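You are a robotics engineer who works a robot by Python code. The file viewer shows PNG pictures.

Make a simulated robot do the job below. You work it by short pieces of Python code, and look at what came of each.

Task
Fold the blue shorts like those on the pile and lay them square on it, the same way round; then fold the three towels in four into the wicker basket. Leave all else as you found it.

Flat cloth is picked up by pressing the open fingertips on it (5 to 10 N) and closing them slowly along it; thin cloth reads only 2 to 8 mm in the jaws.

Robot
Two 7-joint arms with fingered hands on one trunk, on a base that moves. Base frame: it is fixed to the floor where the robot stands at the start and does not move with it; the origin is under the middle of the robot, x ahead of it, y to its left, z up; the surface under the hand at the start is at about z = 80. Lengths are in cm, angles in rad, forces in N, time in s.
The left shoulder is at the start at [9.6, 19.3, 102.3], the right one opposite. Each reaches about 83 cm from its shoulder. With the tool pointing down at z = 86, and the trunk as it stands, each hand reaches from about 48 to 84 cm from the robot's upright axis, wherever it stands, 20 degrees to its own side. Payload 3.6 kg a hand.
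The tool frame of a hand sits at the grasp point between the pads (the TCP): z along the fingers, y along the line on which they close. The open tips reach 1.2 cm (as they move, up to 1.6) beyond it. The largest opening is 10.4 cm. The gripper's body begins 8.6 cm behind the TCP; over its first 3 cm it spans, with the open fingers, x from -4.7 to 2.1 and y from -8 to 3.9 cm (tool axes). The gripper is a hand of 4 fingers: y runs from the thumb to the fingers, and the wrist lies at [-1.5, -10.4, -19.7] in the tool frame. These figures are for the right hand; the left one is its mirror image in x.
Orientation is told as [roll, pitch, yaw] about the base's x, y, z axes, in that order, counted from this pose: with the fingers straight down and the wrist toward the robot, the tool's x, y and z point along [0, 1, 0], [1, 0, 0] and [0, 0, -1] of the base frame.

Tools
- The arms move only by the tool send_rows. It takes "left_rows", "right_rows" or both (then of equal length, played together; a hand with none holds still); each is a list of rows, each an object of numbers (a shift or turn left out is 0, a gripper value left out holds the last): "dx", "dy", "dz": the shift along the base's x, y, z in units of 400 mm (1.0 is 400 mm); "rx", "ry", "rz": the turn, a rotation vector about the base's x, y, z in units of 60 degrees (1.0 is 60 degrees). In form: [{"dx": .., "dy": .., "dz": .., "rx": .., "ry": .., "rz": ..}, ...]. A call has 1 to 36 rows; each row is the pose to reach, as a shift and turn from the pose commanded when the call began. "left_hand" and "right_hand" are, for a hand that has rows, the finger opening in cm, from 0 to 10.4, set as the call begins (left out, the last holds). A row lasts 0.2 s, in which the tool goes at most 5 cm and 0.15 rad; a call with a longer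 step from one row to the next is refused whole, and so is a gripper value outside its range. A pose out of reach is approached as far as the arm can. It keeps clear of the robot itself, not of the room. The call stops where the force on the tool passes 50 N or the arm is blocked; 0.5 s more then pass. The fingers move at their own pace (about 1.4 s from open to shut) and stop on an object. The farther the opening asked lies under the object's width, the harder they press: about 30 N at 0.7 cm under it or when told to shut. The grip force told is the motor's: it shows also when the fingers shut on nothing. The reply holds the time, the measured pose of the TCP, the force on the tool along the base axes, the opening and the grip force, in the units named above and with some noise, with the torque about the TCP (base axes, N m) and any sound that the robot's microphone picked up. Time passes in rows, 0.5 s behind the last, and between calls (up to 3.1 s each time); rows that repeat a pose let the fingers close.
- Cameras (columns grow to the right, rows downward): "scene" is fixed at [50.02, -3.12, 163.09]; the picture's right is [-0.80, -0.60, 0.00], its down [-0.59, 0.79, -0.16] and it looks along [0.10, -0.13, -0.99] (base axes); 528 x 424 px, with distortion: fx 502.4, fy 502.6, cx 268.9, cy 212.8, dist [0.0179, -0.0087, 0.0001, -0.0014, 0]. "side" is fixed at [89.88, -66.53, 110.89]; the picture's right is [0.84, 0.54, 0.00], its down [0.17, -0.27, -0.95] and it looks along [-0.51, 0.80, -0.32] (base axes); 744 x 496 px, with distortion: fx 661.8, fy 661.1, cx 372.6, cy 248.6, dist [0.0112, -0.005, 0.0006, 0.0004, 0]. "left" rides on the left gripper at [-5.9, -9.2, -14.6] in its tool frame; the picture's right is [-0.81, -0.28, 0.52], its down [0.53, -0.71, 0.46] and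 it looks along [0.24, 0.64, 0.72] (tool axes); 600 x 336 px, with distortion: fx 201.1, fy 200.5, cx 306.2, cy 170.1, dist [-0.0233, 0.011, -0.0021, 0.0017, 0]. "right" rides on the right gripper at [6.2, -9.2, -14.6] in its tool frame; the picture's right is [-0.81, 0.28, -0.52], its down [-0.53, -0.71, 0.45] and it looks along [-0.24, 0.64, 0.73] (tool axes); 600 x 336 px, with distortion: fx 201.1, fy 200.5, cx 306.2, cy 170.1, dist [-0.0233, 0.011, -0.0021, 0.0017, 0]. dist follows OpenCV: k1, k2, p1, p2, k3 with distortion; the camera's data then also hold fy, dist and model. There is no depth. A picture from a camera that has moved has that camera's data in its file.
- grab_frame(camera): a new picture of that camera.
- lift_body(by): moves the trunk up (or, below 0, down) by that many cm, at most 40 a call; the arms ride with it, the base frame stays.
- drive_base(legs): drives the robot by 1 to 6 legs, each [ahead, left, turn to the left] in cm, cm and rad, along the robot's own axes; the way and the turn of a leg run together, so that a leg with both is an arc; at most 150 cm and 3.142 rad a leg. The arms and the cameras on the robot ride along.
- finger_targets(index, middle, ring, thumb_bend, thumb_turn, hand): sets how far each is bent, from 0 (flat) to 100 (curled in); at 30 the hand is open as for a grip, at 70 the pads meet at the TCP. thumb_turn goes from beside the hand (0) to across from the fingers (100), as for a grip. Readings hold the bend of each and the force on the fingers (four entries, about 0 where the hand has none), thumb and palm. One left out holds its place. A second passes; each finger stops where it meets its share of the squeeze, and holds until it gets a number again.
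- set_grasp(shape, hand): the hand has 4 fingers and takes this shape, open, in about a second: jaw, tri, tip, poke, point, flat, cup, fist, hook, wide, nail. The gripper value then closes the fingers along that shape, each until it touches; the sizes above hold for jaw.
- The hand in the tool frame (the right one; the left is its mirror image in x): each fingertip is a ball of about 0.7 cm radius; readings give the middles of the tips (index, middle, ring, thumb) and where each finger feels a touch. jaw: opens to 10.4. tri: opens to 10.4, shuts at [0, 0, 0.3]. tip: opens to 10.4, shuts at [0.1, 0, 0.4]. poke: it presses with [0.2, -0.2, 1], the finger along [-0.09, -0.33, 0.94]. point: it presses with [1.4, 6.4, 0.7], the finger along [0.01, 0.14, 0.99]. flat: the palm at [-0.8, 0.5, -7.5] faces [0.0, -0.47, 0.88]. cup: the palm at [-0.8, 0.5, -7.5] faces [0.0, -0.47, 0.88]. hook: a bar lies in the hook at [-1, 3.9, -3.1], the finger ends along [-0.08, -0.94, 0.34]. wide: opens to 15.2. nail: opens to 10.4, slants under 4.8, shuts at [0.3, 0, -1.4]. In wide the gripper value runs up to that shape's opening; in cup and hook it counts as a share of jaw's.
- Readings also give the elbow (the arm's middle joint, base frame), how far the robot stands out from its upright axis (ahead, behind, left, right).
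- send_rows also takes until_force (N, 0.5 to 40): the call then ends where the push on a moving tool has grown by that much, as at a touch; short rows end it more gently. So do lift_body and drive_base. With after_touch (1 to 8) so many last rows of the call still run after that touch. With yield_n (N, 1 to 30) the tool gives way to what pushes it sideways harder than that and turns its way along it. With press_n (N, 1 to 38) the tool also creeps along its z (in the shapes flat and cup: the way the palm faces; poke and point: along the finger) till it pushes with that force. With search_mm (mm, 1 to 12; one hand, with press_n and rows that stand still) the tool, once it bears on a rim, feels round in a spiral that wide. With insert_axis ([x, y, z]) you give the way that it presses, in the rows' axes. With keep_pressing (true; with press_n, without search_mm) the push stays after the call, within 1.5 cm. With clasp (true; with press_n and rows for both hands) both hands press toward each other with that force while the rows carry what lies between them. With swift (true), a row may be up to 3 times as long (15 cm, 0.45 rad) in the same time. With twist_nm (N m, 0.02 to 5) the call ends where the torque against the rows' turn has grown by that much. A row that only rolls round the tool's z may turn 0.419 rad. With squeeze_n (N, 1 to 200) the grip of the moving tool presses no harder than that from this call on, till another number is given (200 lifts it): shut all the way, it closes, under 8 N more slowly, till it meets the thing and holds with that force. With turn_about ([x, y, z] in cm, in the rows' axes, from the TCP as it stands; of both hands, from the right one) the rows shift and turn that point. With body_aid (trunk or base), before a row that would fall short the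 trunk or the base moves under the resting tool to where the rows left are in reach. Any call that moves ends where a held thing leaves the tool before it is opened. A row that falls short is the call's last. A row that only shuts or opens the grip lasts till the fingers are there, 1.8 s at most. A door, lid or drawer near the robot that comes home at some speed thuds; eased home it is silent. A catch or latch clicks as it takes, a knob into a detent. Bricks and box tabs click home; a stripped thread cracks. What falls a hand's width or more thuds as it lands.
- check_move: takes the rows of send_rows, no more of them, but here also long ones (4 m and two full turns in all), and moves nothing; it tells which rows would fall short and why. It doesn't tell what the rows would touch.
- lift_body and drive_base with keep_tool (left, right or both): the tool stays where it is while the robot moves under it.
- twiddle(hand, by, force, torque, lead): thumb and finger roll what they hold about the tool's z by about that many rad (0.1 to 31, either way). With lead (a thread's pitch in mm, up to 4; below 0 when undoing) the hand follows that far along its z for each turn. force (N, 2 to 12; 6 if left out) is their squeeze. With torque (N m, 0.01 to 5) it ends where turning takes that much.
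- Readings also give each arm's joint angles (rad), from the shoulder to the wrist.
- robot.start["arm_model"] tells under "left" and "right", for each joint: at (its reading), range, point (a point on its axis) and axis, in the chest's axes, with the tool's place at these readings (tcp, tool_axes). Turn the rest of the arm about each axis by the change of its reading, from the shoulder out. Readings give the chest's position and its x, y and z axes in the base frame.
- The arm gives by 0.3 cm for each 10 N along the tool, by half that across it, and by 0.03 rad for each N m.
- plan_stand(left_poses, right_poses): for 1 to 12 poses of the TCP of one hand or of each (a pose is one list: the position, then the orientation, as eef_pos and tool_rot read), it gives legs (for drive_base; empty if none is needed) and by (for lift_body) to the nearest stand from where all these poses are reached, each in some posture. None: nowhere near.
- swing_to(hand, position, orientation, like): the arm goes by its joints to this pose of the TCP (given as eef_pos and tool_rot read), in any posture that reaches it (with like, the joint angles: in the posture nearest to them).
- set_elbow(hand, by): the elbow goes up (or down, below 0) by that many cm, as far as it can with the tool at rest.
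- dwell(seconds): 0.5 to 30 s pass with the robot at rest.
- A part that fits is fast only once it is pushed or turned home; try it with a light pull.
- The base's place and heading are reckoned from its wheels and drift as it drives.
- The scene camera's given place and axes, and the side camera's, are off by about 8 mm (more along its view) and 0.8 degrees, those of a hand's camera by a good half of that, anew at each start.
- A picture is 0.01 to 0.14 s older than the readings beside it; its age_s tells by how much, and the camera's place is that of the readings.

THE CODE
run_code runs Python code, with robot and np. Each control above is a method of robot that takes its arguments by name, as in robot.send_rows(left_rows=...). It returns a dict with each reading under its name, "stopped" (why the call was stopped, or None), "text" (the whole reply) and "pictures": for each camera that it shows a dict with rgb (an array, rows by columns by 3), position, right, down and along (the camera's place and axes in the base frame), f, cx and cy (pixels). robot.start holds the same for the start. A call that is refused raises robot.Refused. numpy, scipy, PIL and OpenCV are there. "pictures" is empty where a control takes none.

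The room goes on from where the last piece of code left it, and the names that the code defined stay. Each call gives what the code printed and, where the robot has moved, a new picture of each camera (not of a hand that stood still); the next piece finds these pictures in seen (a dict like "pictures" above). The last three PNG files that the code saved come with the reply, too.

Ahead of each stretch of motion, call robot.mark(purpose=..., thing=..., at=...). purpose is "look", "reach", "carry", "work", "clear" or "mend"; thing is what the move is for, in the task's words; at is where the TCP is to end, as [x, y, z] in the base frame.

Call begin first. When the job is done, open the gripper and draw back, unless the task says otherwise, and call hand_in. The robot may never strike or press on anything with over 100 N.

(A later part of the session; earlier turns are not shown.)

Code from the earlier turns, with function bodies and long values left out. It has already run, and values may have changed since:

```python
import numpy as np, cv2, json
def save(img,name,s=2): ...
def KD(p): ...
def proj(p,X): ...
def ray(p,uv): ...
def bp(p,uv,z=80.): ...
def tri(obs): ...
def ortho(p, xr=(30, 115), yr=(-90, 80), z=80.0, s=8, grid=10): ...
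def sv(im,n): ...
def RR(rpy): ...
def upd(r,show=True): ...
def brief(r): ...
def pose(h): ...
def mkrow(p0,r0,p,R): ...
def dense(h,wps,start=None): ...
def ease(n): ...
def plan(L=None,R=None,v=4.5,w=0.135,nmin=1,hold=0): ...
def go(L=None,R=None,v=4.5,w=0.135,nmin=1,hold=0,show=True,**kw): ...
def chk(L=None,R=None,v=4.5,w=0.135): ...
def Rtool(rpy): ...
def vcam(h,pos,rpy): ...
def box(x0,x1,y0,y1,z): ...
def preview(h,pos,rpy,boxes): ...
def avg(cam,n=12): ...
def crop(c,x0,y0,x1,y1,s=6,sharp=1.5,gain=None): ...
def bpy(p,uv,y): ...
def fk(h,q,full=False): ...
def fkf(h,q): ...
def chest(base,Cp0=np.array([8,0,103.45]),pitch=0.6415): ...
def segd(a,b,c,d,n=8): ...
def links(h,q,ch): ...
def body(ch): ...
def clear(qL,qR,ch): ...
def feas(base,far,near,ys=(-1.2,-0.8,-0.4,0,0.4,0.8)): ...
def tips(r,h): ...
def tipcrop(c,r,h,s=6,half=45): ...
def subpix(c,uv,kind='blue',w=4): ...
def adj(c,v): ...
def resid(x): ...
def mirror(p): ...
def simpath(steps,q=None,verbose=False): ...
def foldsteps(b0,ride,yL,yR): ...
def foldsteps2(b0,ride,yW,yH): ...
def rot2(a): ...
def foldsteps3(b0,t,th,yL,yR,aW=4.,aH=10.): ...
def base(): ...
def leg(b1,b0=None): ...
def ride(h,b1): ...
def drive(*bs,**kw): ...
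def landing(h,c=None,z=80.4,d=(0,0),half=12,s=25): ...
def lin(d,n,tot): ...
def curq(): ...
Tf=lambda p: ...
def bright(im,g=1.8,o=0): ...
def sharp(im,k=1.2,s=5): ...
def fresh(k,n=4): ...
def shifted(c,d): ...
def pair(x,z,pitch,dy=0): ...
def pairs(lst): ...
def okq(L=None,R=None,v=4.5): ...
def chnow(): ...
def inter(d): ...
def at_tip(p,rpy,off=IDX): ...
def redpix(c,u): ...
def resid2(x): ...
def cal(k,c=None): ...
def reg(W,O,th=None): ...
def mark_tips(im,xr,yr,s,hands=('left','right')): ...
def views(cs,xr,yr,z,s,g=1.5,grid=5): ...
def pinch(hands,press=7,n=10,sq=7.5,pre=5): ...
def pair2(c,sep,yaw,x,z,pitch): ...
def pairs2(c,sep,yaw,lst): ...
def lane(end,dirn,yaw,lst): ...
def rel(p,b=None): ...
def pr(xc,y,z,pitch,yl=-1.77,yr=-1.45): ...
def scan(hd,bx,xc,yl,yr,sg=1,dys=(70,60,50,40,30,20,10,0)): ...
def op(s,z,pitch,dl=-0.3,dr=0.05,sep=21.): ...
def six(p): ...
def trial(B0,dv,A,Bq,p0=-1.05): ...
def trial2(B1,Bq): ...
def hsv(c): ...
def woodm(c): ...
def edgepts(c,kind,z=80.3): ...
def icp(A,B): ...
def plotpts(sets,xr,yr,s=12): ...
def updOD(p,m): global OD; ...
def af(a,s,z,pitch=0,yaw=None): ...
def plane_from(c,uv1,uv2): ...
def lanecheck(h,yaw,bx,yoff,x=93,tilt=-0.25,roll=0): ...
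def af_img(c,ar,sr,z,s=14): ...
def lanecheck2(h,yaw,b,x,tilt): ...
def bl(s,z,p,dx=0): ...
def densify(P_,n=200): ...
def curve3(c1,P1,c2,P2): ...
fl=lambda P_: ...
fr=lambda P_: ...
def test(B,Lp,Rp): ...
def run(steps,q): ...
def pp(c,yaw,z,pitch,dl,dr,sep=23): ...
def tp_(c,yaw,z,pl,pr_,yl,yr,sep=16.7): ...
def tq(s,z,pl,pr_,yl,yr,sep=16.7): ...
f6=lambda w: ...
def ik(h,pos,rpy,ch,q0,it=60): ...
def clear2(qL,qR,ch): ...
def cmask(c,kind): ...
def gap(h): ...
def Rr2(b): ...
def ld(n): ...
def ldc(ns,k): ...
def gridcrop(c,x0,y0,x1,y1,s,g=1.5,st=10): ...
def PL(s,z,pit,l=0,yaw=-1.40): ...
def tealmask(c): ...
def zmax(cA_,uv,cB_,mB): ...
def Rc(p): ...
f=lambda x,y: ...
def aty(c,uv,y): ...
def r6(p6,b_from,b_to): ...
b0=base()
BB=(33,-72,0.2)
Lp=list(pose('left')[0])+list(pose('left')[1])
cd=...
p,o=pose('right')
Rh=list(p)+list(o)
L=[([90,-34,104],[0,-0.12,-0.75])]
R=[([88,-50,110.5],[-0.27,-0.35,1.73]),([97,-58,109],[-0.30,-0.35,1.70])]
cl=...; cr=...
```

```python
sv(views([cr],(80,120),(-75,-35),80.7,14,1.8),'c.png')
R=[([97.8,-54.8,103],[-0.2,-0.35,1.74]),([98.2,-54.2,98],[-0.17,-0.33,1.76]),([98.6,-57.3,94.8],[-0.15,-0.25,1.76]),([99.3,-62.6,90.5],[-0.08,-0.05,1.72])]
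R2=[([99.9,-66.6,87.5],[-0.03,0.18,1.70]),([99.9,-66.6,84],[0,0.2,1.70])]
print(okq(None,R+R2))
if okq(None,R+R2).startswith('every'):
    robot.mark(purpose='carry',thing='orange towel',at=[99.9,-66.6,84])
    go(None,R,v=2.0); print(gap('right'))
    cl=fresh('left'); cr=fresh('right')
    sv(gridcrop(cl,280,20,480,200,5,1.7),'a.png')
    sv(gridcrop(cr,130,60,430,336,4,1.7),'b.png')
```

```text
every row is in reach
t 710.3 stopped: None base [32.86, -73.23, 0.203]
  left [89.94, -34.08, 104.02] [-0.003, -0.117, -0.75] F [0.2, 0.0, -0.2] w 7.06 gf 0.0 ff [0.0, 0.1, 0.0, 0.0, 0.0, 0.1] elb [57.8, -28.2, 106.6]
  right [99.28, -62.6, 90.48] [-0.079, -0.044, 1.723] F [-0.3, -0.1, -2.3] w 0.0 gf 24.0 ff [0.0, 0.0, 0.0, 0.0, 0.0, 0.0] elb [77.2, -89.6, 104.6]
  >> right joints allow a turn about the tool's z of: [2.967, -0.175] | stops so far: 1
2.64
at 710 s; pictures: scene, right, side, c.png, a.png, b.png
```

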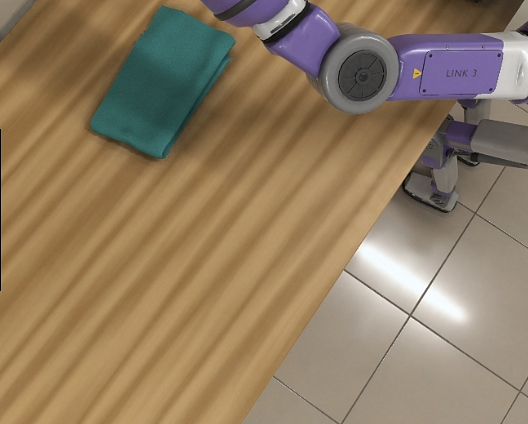

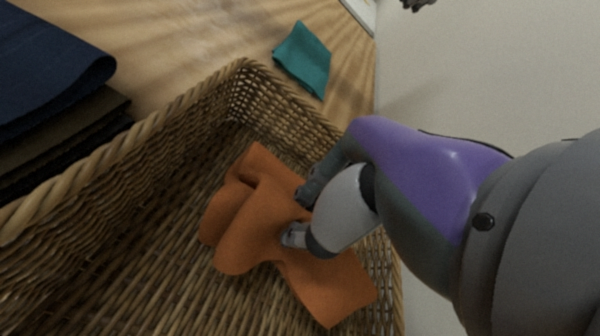

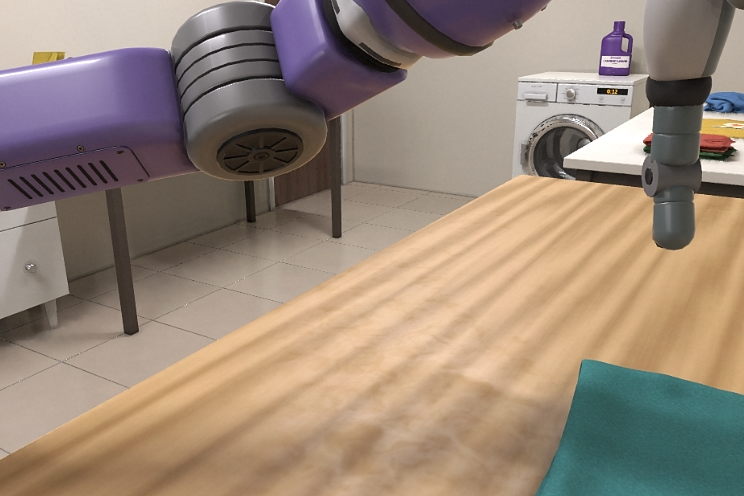

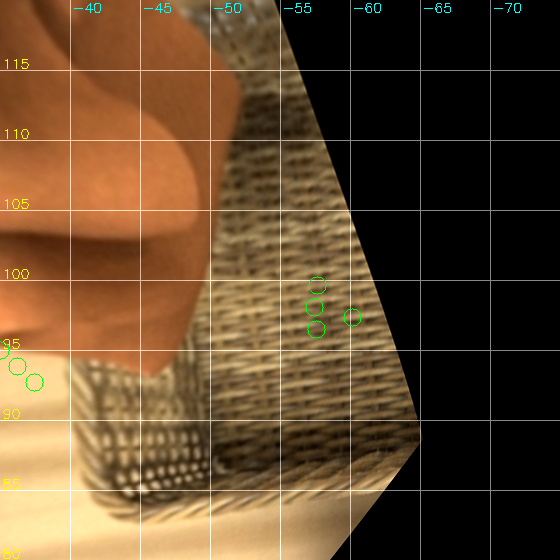

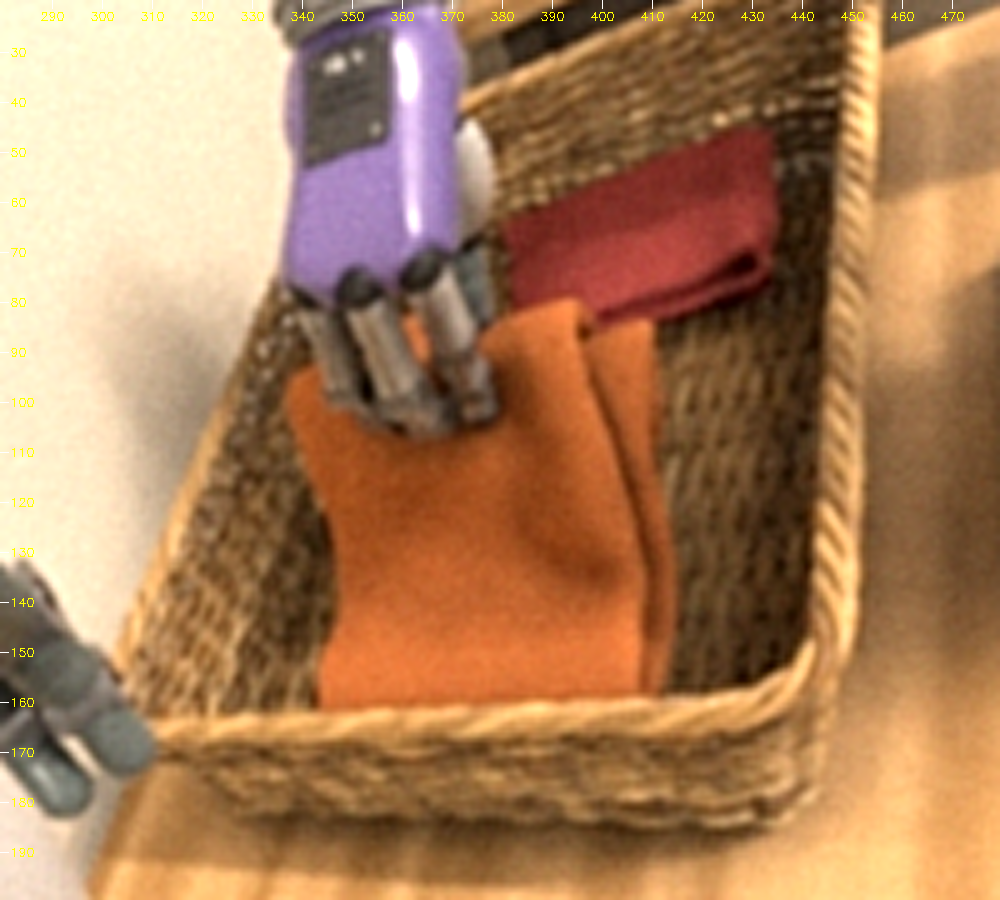

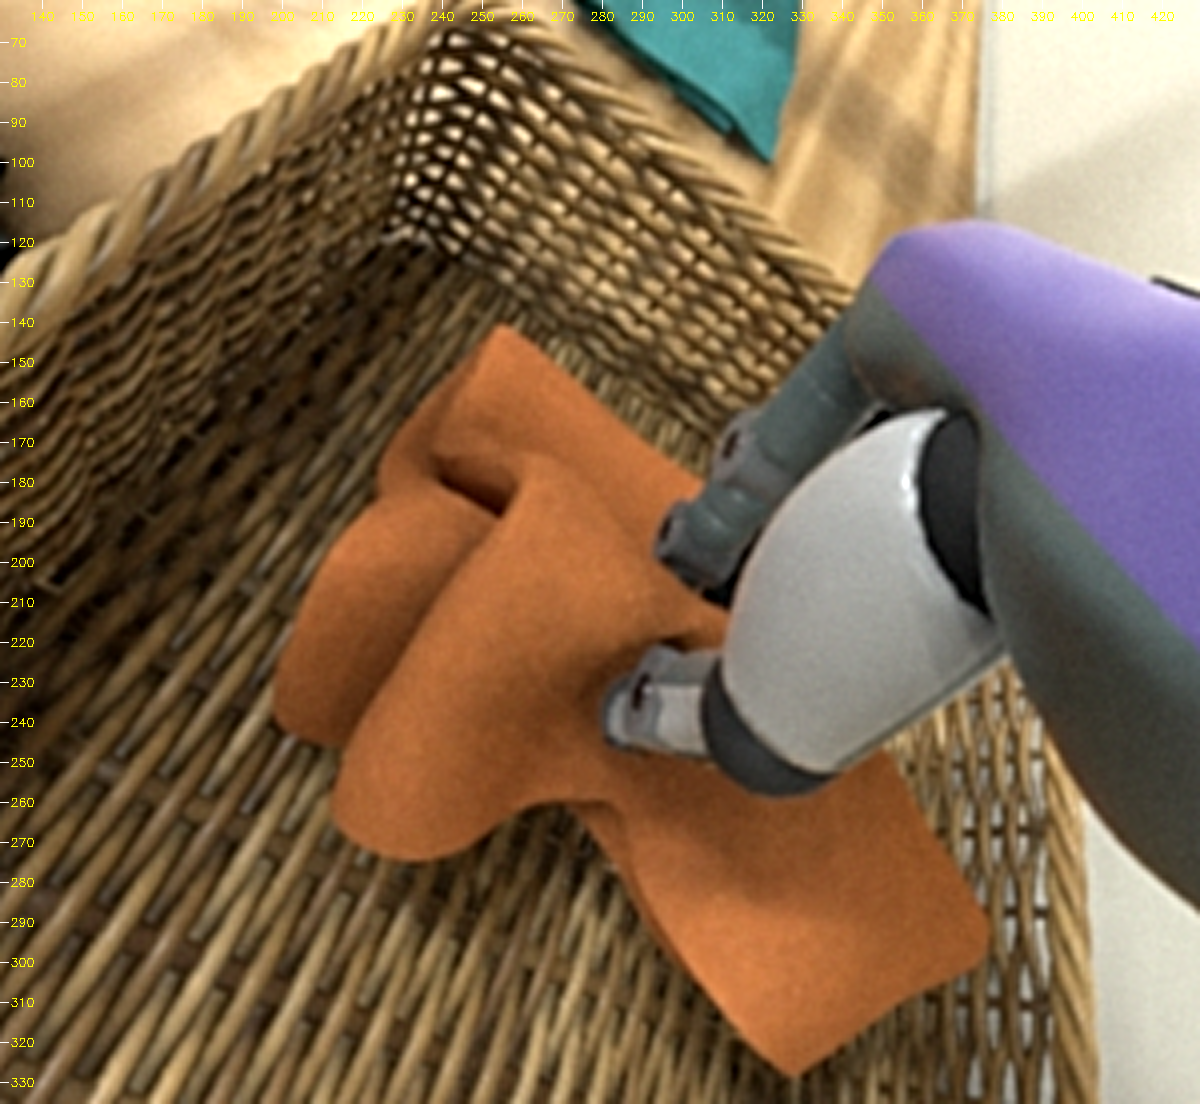

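```python
print(bp(cr,np.array([(255,141),(304,181),(224,183)],float),82.5).round(1))
print(bp(cl,np.array([(412,158),(344,160),(415,135)],float),82).round(1))
print(bp(cl,np.array([(432,78),(398,86),(382,88)],float),80.9).round(1))
sv(views([cr,cl],(80,120),(-85,-45),82,14,1.8),'c.png')
```

```text
[[ 91.4 -52.8  82.5]
 [100.6 -52.2  82.5]
 [ 92.5 -60.9  82.5]]
[[ 91.  -54.2  82. ]
 [105.9 -52.1  82. ]
 [ 91.9 -59.9  82. ]]
[[ 93.1 -78.4  80.9]
 [100.9 -77.5  80.9]
 [105.4 -77.8  80.9]]
at 710 s; pictures: c.png
```

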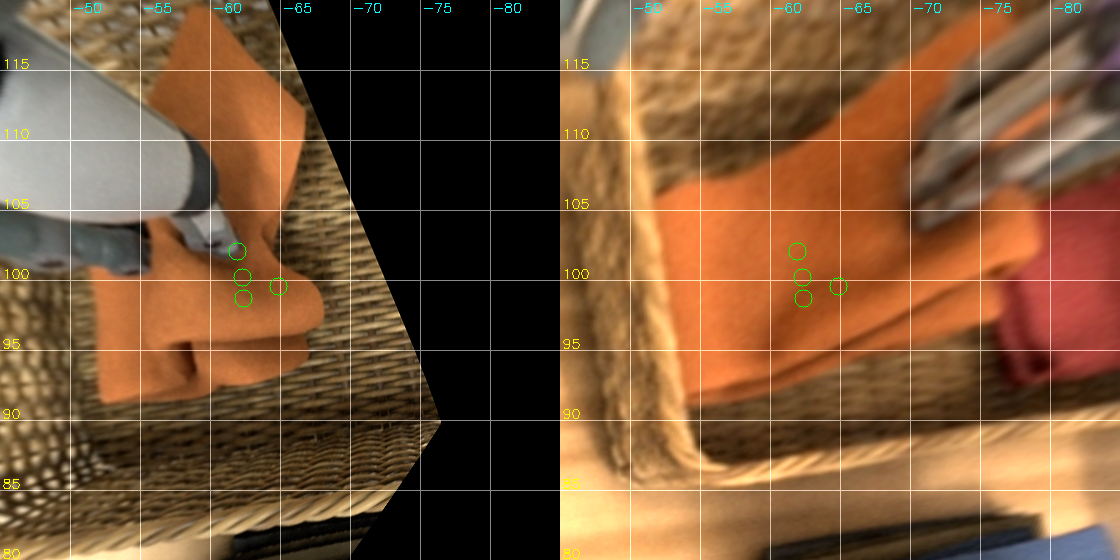

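```python
R2=[([99.9,-67.4,87.8],[-0.03,0.2,1.70]),([99.9,-67.4,84.6],[0,0.22,1.70])]
print(okq(None,R2))
if okq(None,R2).startswith('every'):
    go(None,R2,v=1.6,w=0.09); print(gap('right'))
    cl=fresh('left'); cr=fresh('right')
    sv(gridcrop(cl,280,20,480,200,5,1.7),'a.png')
    sv(gridcrop(cr,130,60,430,336,4,1.7),'b.png')
```

```text
every row is in reach
t 712.4 stopped: None base [32.87, -73.23, 0.203]
  left [89.94, -34.11, 104.03] [-0.003, -0.117, -0.75] F [-0.1, 0.1, 0.0] w 7.06 gf 0.1 ff [0.0, 0.1, 0.0, 0.0, 0.1, 0.0] elb [57.8, -28.2, 106.6]
  right [99.9, -67.4, 84.66] [-0.002, 0.215, 1.698] F [0.3, 1.2, -1.4] w 0.0 gf 23.9 ff [0.0, 0.1, 0.0, 0.1, 0.0, 0.0] elb [77.2, -87.7, 103.9]
  >> right joints allow a turn about the tool's z of: [2.793, 0.0] | stops so far: 1
2.4
at 713 s; pictures: scene, right, side, a.png, b.png
```

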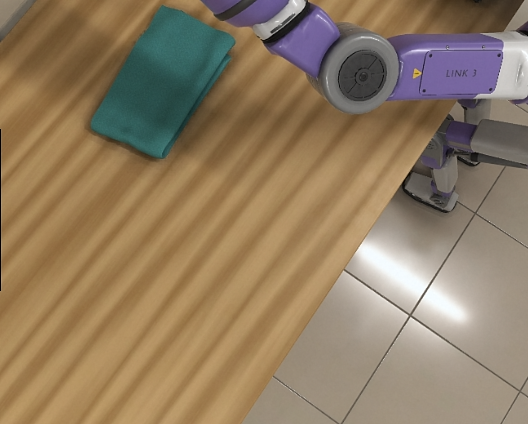

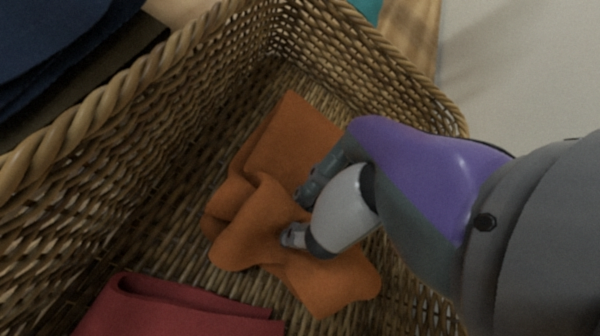

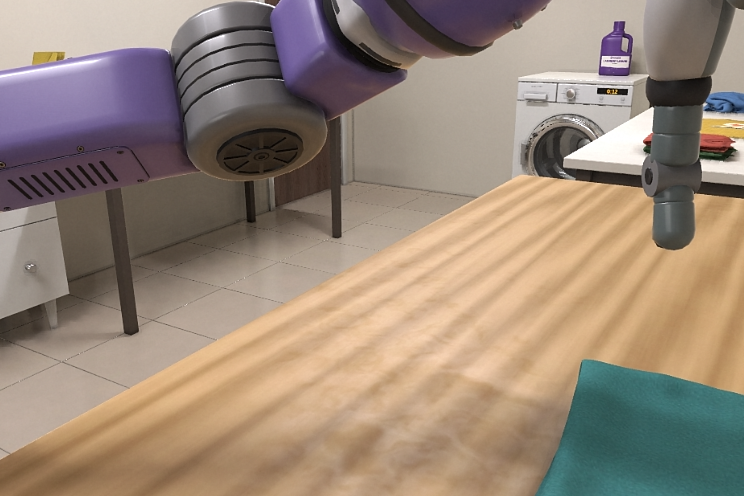

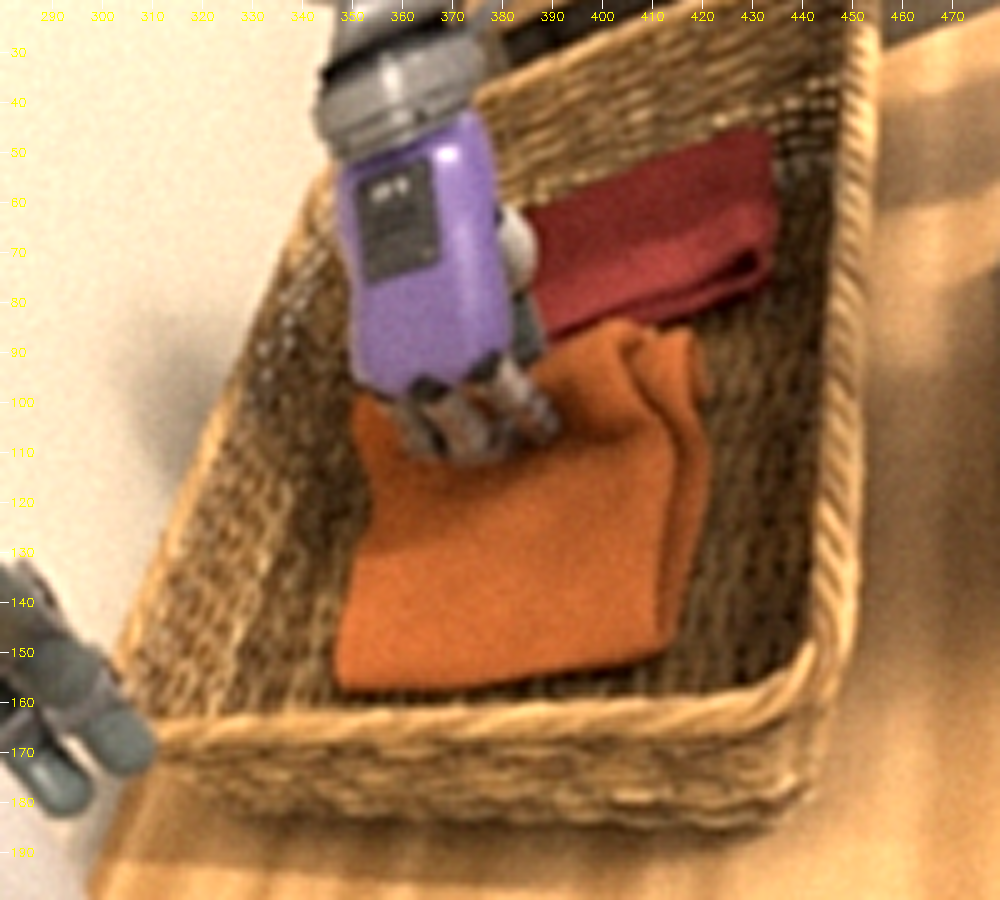

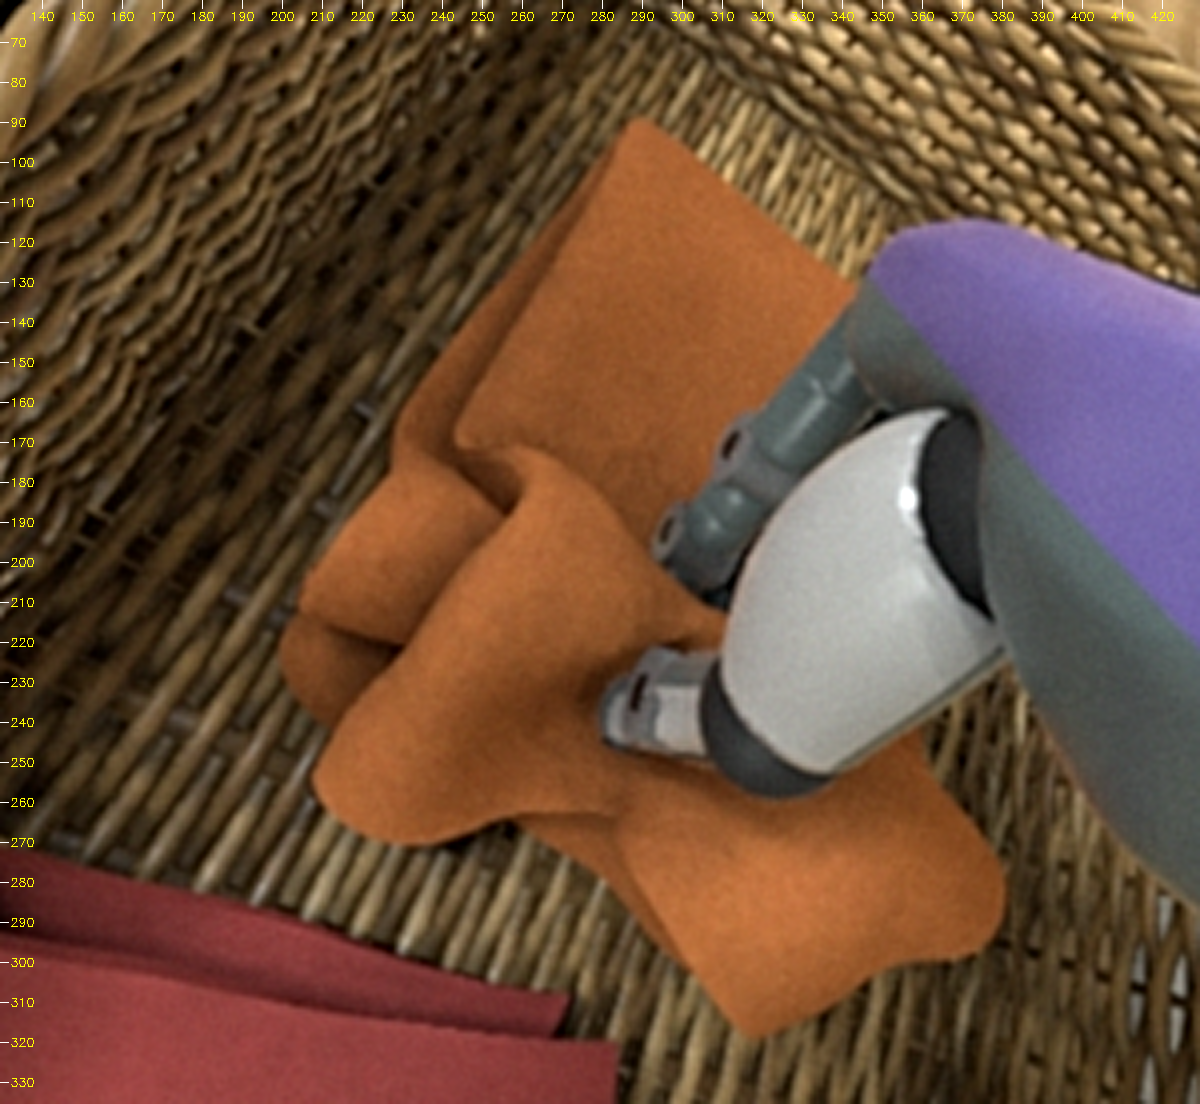

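```python
p,o=pose('right')
robot.mark(purpose='clear',thing='orange towel',at=[99.9,-67,90])
go(None,[([99.85,-66.8,83.7],[0,0.2,1.70])],nmin=3)
go(None,[([99.9,-67.2,83.8],[0,0.18,1.70])],nmin=5,right_hand=7.0,squeeze_n=200)
cl=fresh('left'); cr=fresh('right')
sv(gridcrop(cl,280,20,480,200,5,1.7),'a.png')
sv(gridcrop(cr,130,60,430,336,4,1.7),'b.png')
```

```text
t 713.5 stopped: None base [32.87, -73.23, 0.203]
  left [89.93, -34.12, 104.04] [-0.003, -0.117, -0.75] F [0.0, 0.1, -0.3] w 7.06 gf 0.0 ff [0.0, 0.0, 0.0, 0.0, 0.0, 0.0] elb [57.8, -28.2, 106.6]
  right [99.82, -66.78, 83.81] [0.003, 0.206, 1.698] F [0.7, -0.1, 1.3] w 0.0 gf 23.6 ff [0.1, 0.0, 0.0, 0.0, 0.0, 0.0] elb [77.2, -87.1, 103.3]
  >> right joints allow a turn about the tool's z of: [2.793, 0.0] | stops so far: 1
t 715.0 stopped: None base [32.87, -73.22, 0.205]
  left [89.97, -34.05, 104.05] [-0.003, -0.117, -0.75] F [0.1, 0.2, -0.3] w 7.06 gf 0.1 ff [0.1, 0.1, 0.0, 0.0, 0.1, 0.1] elb [57.9, -28.2, 106.6]
  right [99.95, -67.08, 83.8] [-0.004, 0.171, 1.703] F [0.5, 1.3, 2.4] w 7.24 gf 8.0 ff [0.0, 0.0, 0.0, 0.0, 0.0, 0.0] elb [77.2, -88.2, 103.0]
  >> right joints allow a turn about the tool's z of: [2.793, 0.0] | stops so far: 1
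at 715 s; pictures: scene, right, side, a.png, b.png
```

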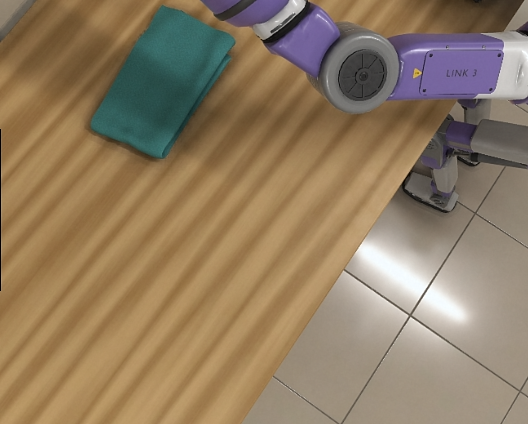

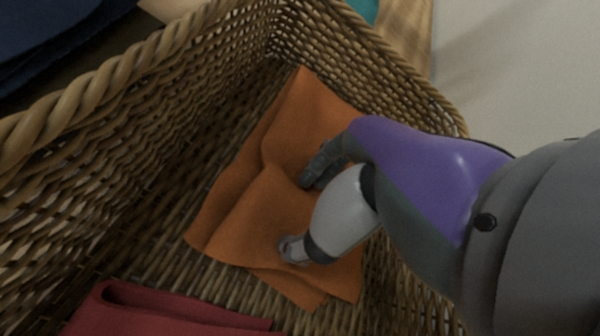

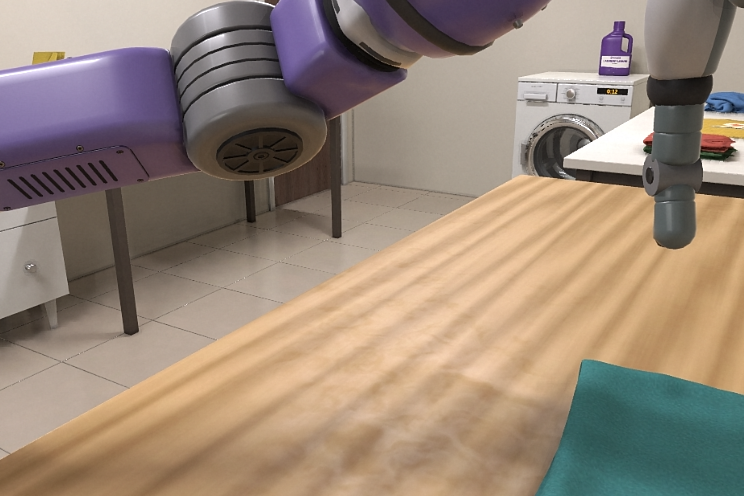

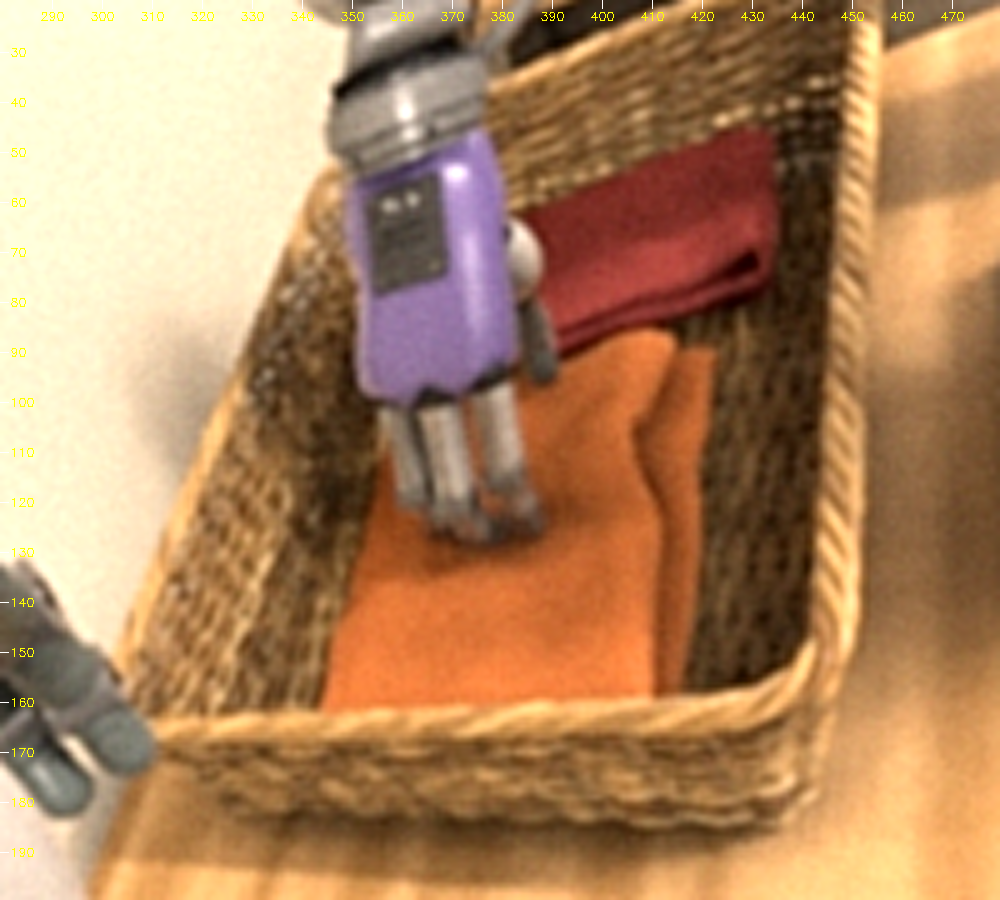

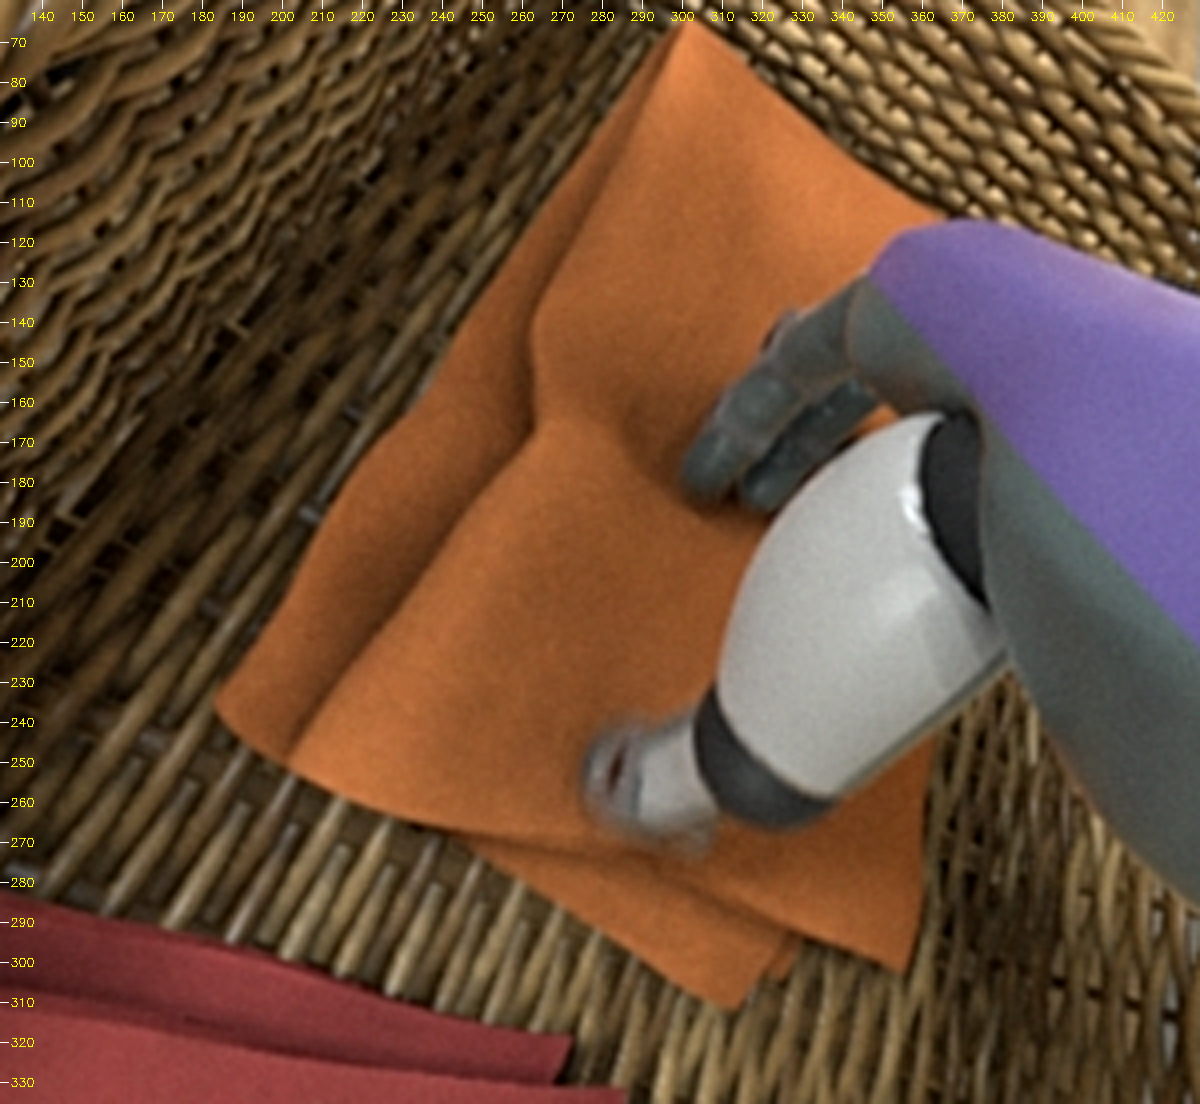

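```python
R=[([99.9,-67.3,87],[0,0.14,1.70]),([98.5,-68,96],[0,0.0,1.70])]
print(okq(None,R))
go(None,R,v=3.0,right_hand=7.4)
cl=fresh('left'); cr=fresh('right')
sv(gridcrop(cl,280,20,480,200,5,1.7),'a.png')
sv(gridcrop(cr,130,80,400,336,4,1.7),'b.png')
sv(views([cr,cl],(80,120),(-92,-45),82,14,1.8),'c.png')
```

```text
every row is in reach
t 717.7 stopped: None base [32.86, -73.23, 0.203]
  left [90.0, -34.07, 104.04] [-0.003, -0.117, -0.75] F [0.0, -0.1, -0.2] w 7.06 gf 0.1 ff [0.0, 0.1, 0.0, 0.0, 0.0, 0.1] elb [57.9, -28.3, 106.6]
  right [98.54, -68.12, 95.9] [0.002, 0.005, 1.696] F [0.5, -0.1, -2.2] w 7.56 gf 0.0 ff [0.0, 0.0, 0.0, 0.0, 0.1, 0.0] elb [76.7, -91.3, 107.9]
  >> right joints allow a turn about the tool's z of: [2.967, -0.175] | stops so far: 1
at 718 s; pictures: scene, right, side, a.png, b.png, c.png
```

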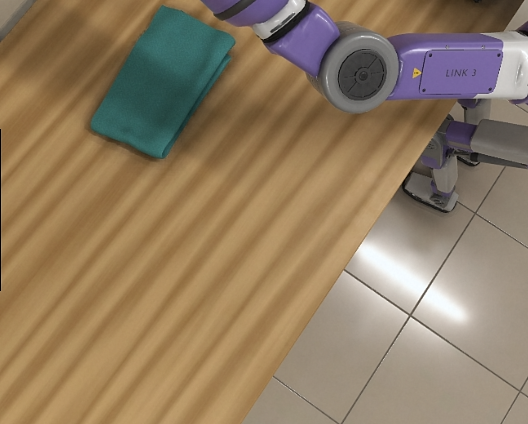

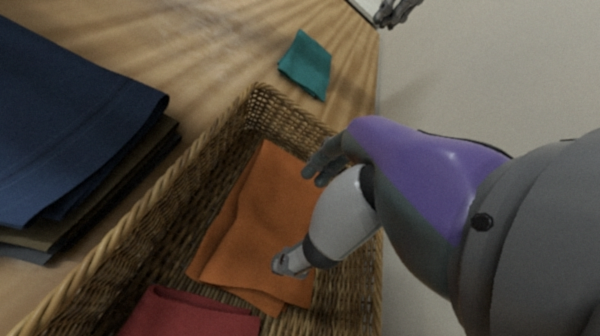

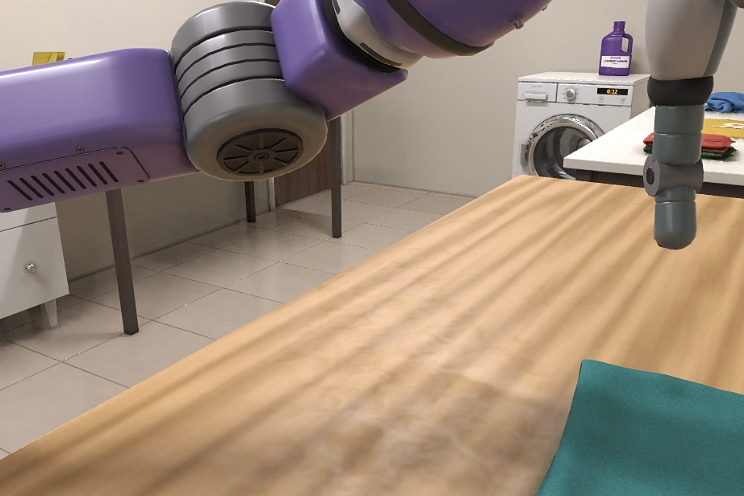

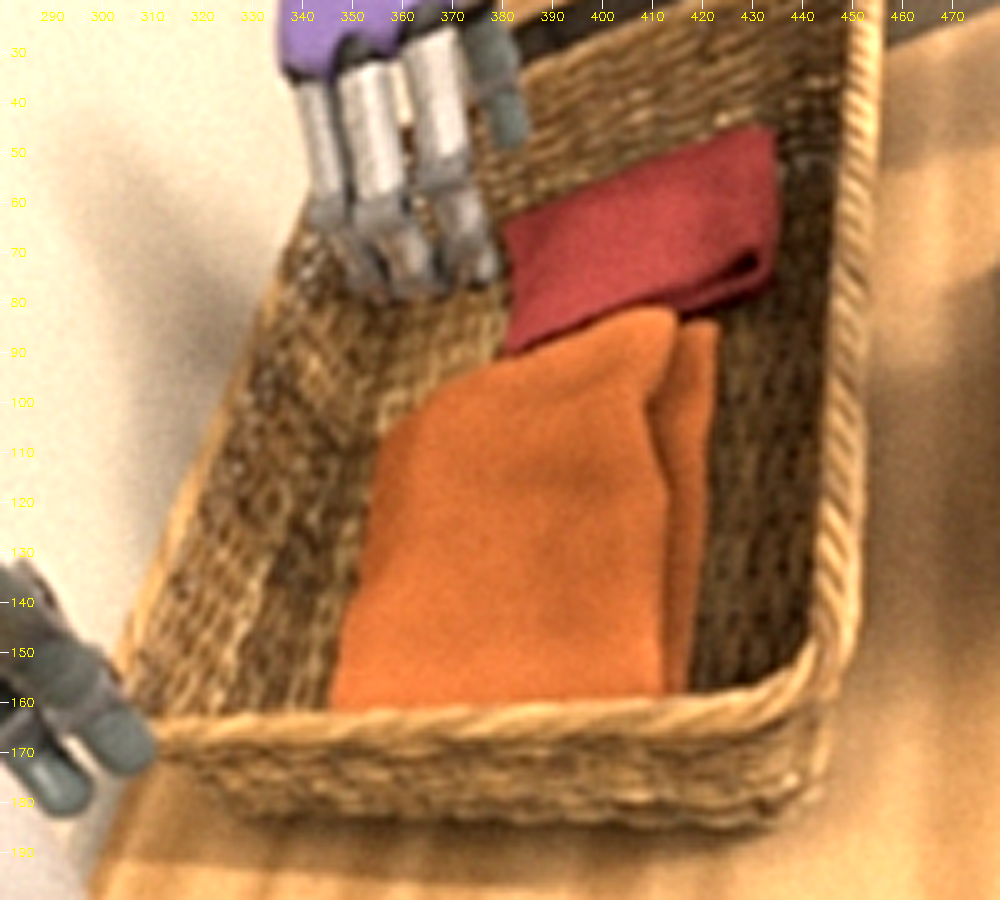

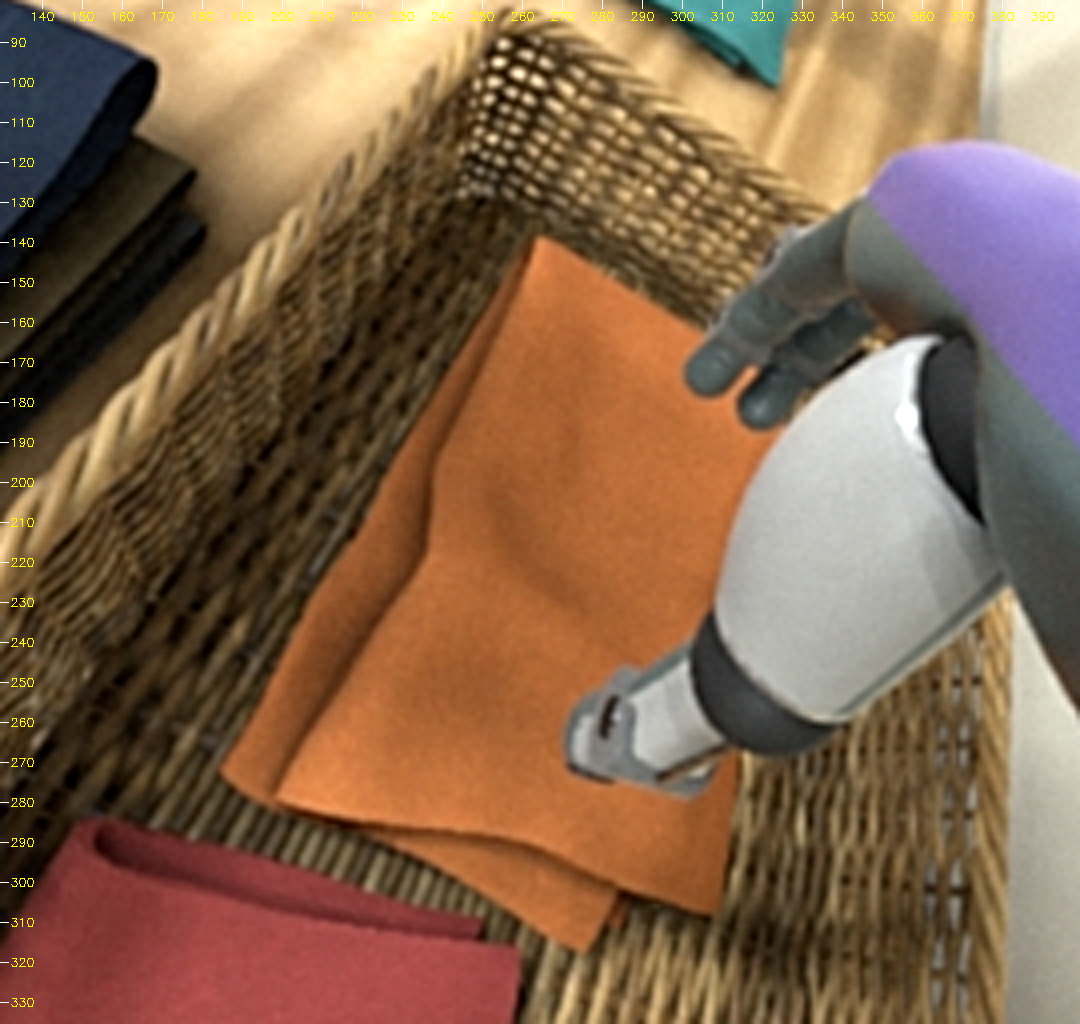

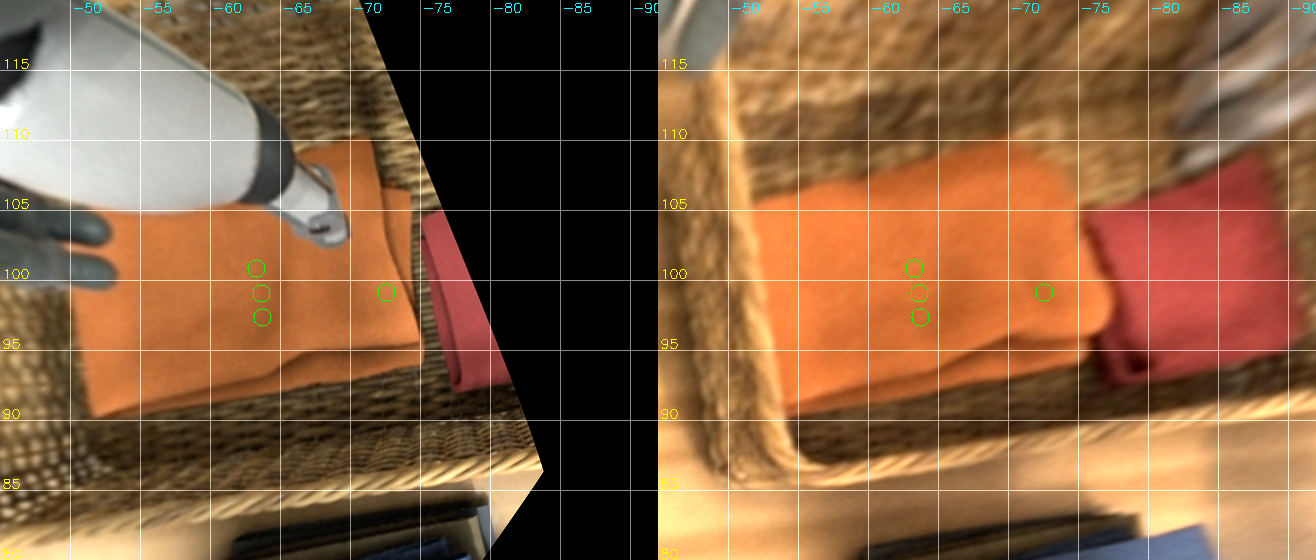

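```python
cs=fresh('scene')
sv(views([cs,cr],(70,100),(-35,3),81.5,20,1.5),'a.png')
b0=base(); Lp=list(pose('left')[0])+list(pose('left')[1]); Rh=list(pose('right')[0])+list(pose('right')[1])
for BT in [(31,-50,0.2),(32,-54,0.25),(30,-47,0.2)]:
    print(BT)
    Lq=[77,5,100,0,-0.1,-0.55]
    run([(b0,Lp,Rh),(BT,r6(Lp,b0,BT),r6(Rh,b0,BT)),(BT,Lq,[86.8,-23,88,0,0,1.79]),(BT,Lq,[86,-20,82.6,0,0,1.79]),(BT,Lq,[85.3,-17,95,0,-0.22,1.79]),(BT,Lq,[85,-22,110,-0.2,-0.35,1.74])],curq())
```

```text
(31, -50, 0.2)
[ 32.9 -73.2   0.2] [ 90. -34. 104.] [0. 0.] [26.5 19.1] [[58.0, -28.0, 107.0], [77.0, -92.0, 108.0]] [ 2.3  0.8 -1.   1.   1.8 -1.6 -0.6] [ 2.4  0.3 -1.4  0.7  2.1 -1.5 -1. ]
[ 31.  -50.    0.2] [ 88. -11. 104.] [0. 0.] [26.5 19.1] [[56.0, -5.0, 107.0], [75.0, -68.0, 108.0]] [ 2.3  0.8 -1.   1.   1.8 -1.6 -0.6] [ 2.4  0.3 -1.4  0.7  2.1 -1.5 -1. ]
[ 31.  -50.    0.2] [ 77   5 100] [0. 0.] [22.8 13.2] [[45.0, 1.0, 104.0], [74.0, -56.0, 104.0]] [ 2.2  1.2 -0.9  1.1  1.8 -1.6 -0.7] [ 2.3 -0.1 -1.5  0.8  2.  -1.2 -0.8]
[ 31.  -50.    0.2] [ 77   5 100] [0. 0.] [20.8 12.8] [[45.0, 1.0, 104.0], [72.0, -53.0, 102.0]] [ 2.2  1.2 -0.9  1.1  1.8 -1.6 -0.7] [ 2.2 -0.2 -1.5  0.7  2.  -1.1 -0.9]
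[ 31.  -50.    0.2] [ 77   5 100] [0. 0.] [16. 10.] [[45.0, 1.0, 104.0], [72.0, -53.0, 106.0]] [ 2.2  1.2 -0.9  1.1  1.8 -1.6 -0.7] [ 2.3 -0.2 -1.3  0.6  2.1 -1.2 -0.9]
[ 31.  -50.    0.2] [ 77   5 100] [0. 0.] [21.4 12.1] [[45.0, 1.0, 104.0], [73.0, -62.0, 113.0]] [ 2.2  1.2 -0.9  1.1  1.8 -1.6 -0.7] [ 2.5  0.1 -1.3  1.1  2.  -1.  -0.6]
(32, -54, 0.25)
[ 32.9 -73.2   0.2] [ 90. -34. 104.] [0. 0.] [26.5 19.1] [[58.0, -28.0, 107.0], [77.0, -92.0, 108.0]] [ 2.3  0.8 -1.   1.   1.8 -1.6 -0.6] [ 2.4  0.3 -1.4  0.7  2.1 -1.5 -1. ]
[ 32.  -54.    0.2] [ 87. -12. 104.] [0. 0.] [26.5 19.1] [[55.0, -8.0, 107.0], [77.0, -70.0, 108.0]] [ 2.3  0.8 -1.   1.   1.8 -1.6 -0.6] [ 2.4  0.3 -1.4  0.7  2.1 -1.5 -1. ]
[ 32.  -54.    0.2] [ 77   5 100] [0. 0.] [22.8 12.2] [[47.0, -4.0, 105.0], [74.0, -57.0, 105.0]] [ 2.3  1.  -0.9  0.8  1.7 -1.7 -0.9] [ 2.3 -0.1 -1.5  0.7  2.  -1.2 -0.8]
[ 32.  -54.    0.2] [ 77   5 100] [0. 0.] [20.8 11.4] [[47.0, -4.0, 105.0], [72.0, -53.0, 102.0]] [ 2.3  1.  -0.9  0.8  1.7 -1.7 -0.9] [ 2.2 -0.2 -1.5  0.5  2.  -1.1 -0.9]
[ 32.  -54.    0.2] [ 77   5 100] [0. 0.] [16.   8.2] [[47.0, -4.0, 105.0], [72.0, -53.0, 107.0]] [ 2.3  1.  -0.9  0.8  1.7 -1.7 -0.9] [ 2.3 -0.3 -1.3  0.5  2.1 -1.2 -0.9]
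[ 32.  -54.    0.2] [ 77   5 100] [0. 0.] [21.4 11.2] [[47.0, -4.0, 105.0], [75.0, -63.0, 113.0]] [ 2.3  1.  -0.9  0.8  1.7 -1.7 -0.9] [ 2.5  0.1 -1.3  1.   2.  -1.  -0.5]
(30, -47, 0.2)
[ 32.9 -73.2   0.2] [ 90. -34. 104.] [0. 0.] [26.5 19.1] [[58.0, -28.0, 107.0], [77.0, -92.0, 108.0]] [ 2.3  0.8 -1.   1.   1.8 -1.6 -0.6] [ 2.4  0.3 -1.4  0.7  2.1 -1.5 -1. ]
[ 30.  -47.    0.2] [ 87.  -8. 104.] [0. 0.] [26.5 19.1] [[55.0, -2.0, 107.0], [74.0, -65.0, 108.0]] [ 2.3  0.8 -1.   1.   1.8 -1.6 -0.6] [ 2.4  0.3 -1.4  0.7  2.1 -1.5 -1. ]
[ 30.  -47.    0.2] [ 77   5 100] [0. 0.] [22.8 15.2] [[44.0, 4.0, 104.0], [73.0, -56.0, 104.0]] [ 2.2  1.2 -0.9  1.2  1.8 -1.6 -0.6] [ 2.3  0.  -1.5  0.9  2.  -1.2 -0.8]
[ 30.  -47.    0.2] [ 77   5 100] [0. 0.] [20.8 14.9] [[44.0, 4.0, 104.0], [73.0, -53.0, 102.0]] [ 2.2  1.2 -0.9  1.2  1.8 -1.6 -0.6] [ 2.2 -0.1 -1.5  0.8  2.  -1.1 -0.8]
[ 30.  -47.    0.2] [ 77   5 100] [0. 0.] [16.  12.4] [[44.0, 4.0, 104.0], [72.0, -53.0, 106.0]] [ 2.2  1.2 -0.9  1.2  1.8 -1.6 -0.6] [ 2.3 -0.1 -1.3  0.7  2.1 -1.2 -0.8]
[ 30.  -47.    0.2] [ 77   5 100] [0. 0.] [21.4 13.7] [[44.0, 4.0, 104.0], [73.0, -61.0, 112.0]] [ 2.2  1.2 -0.9  1.2  1.8 -1.6 -0.6] [ 2.5  0.2 -1.3  1.1  2.  -1.1 -0.6]
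at 718 s; pictures: a.png
```

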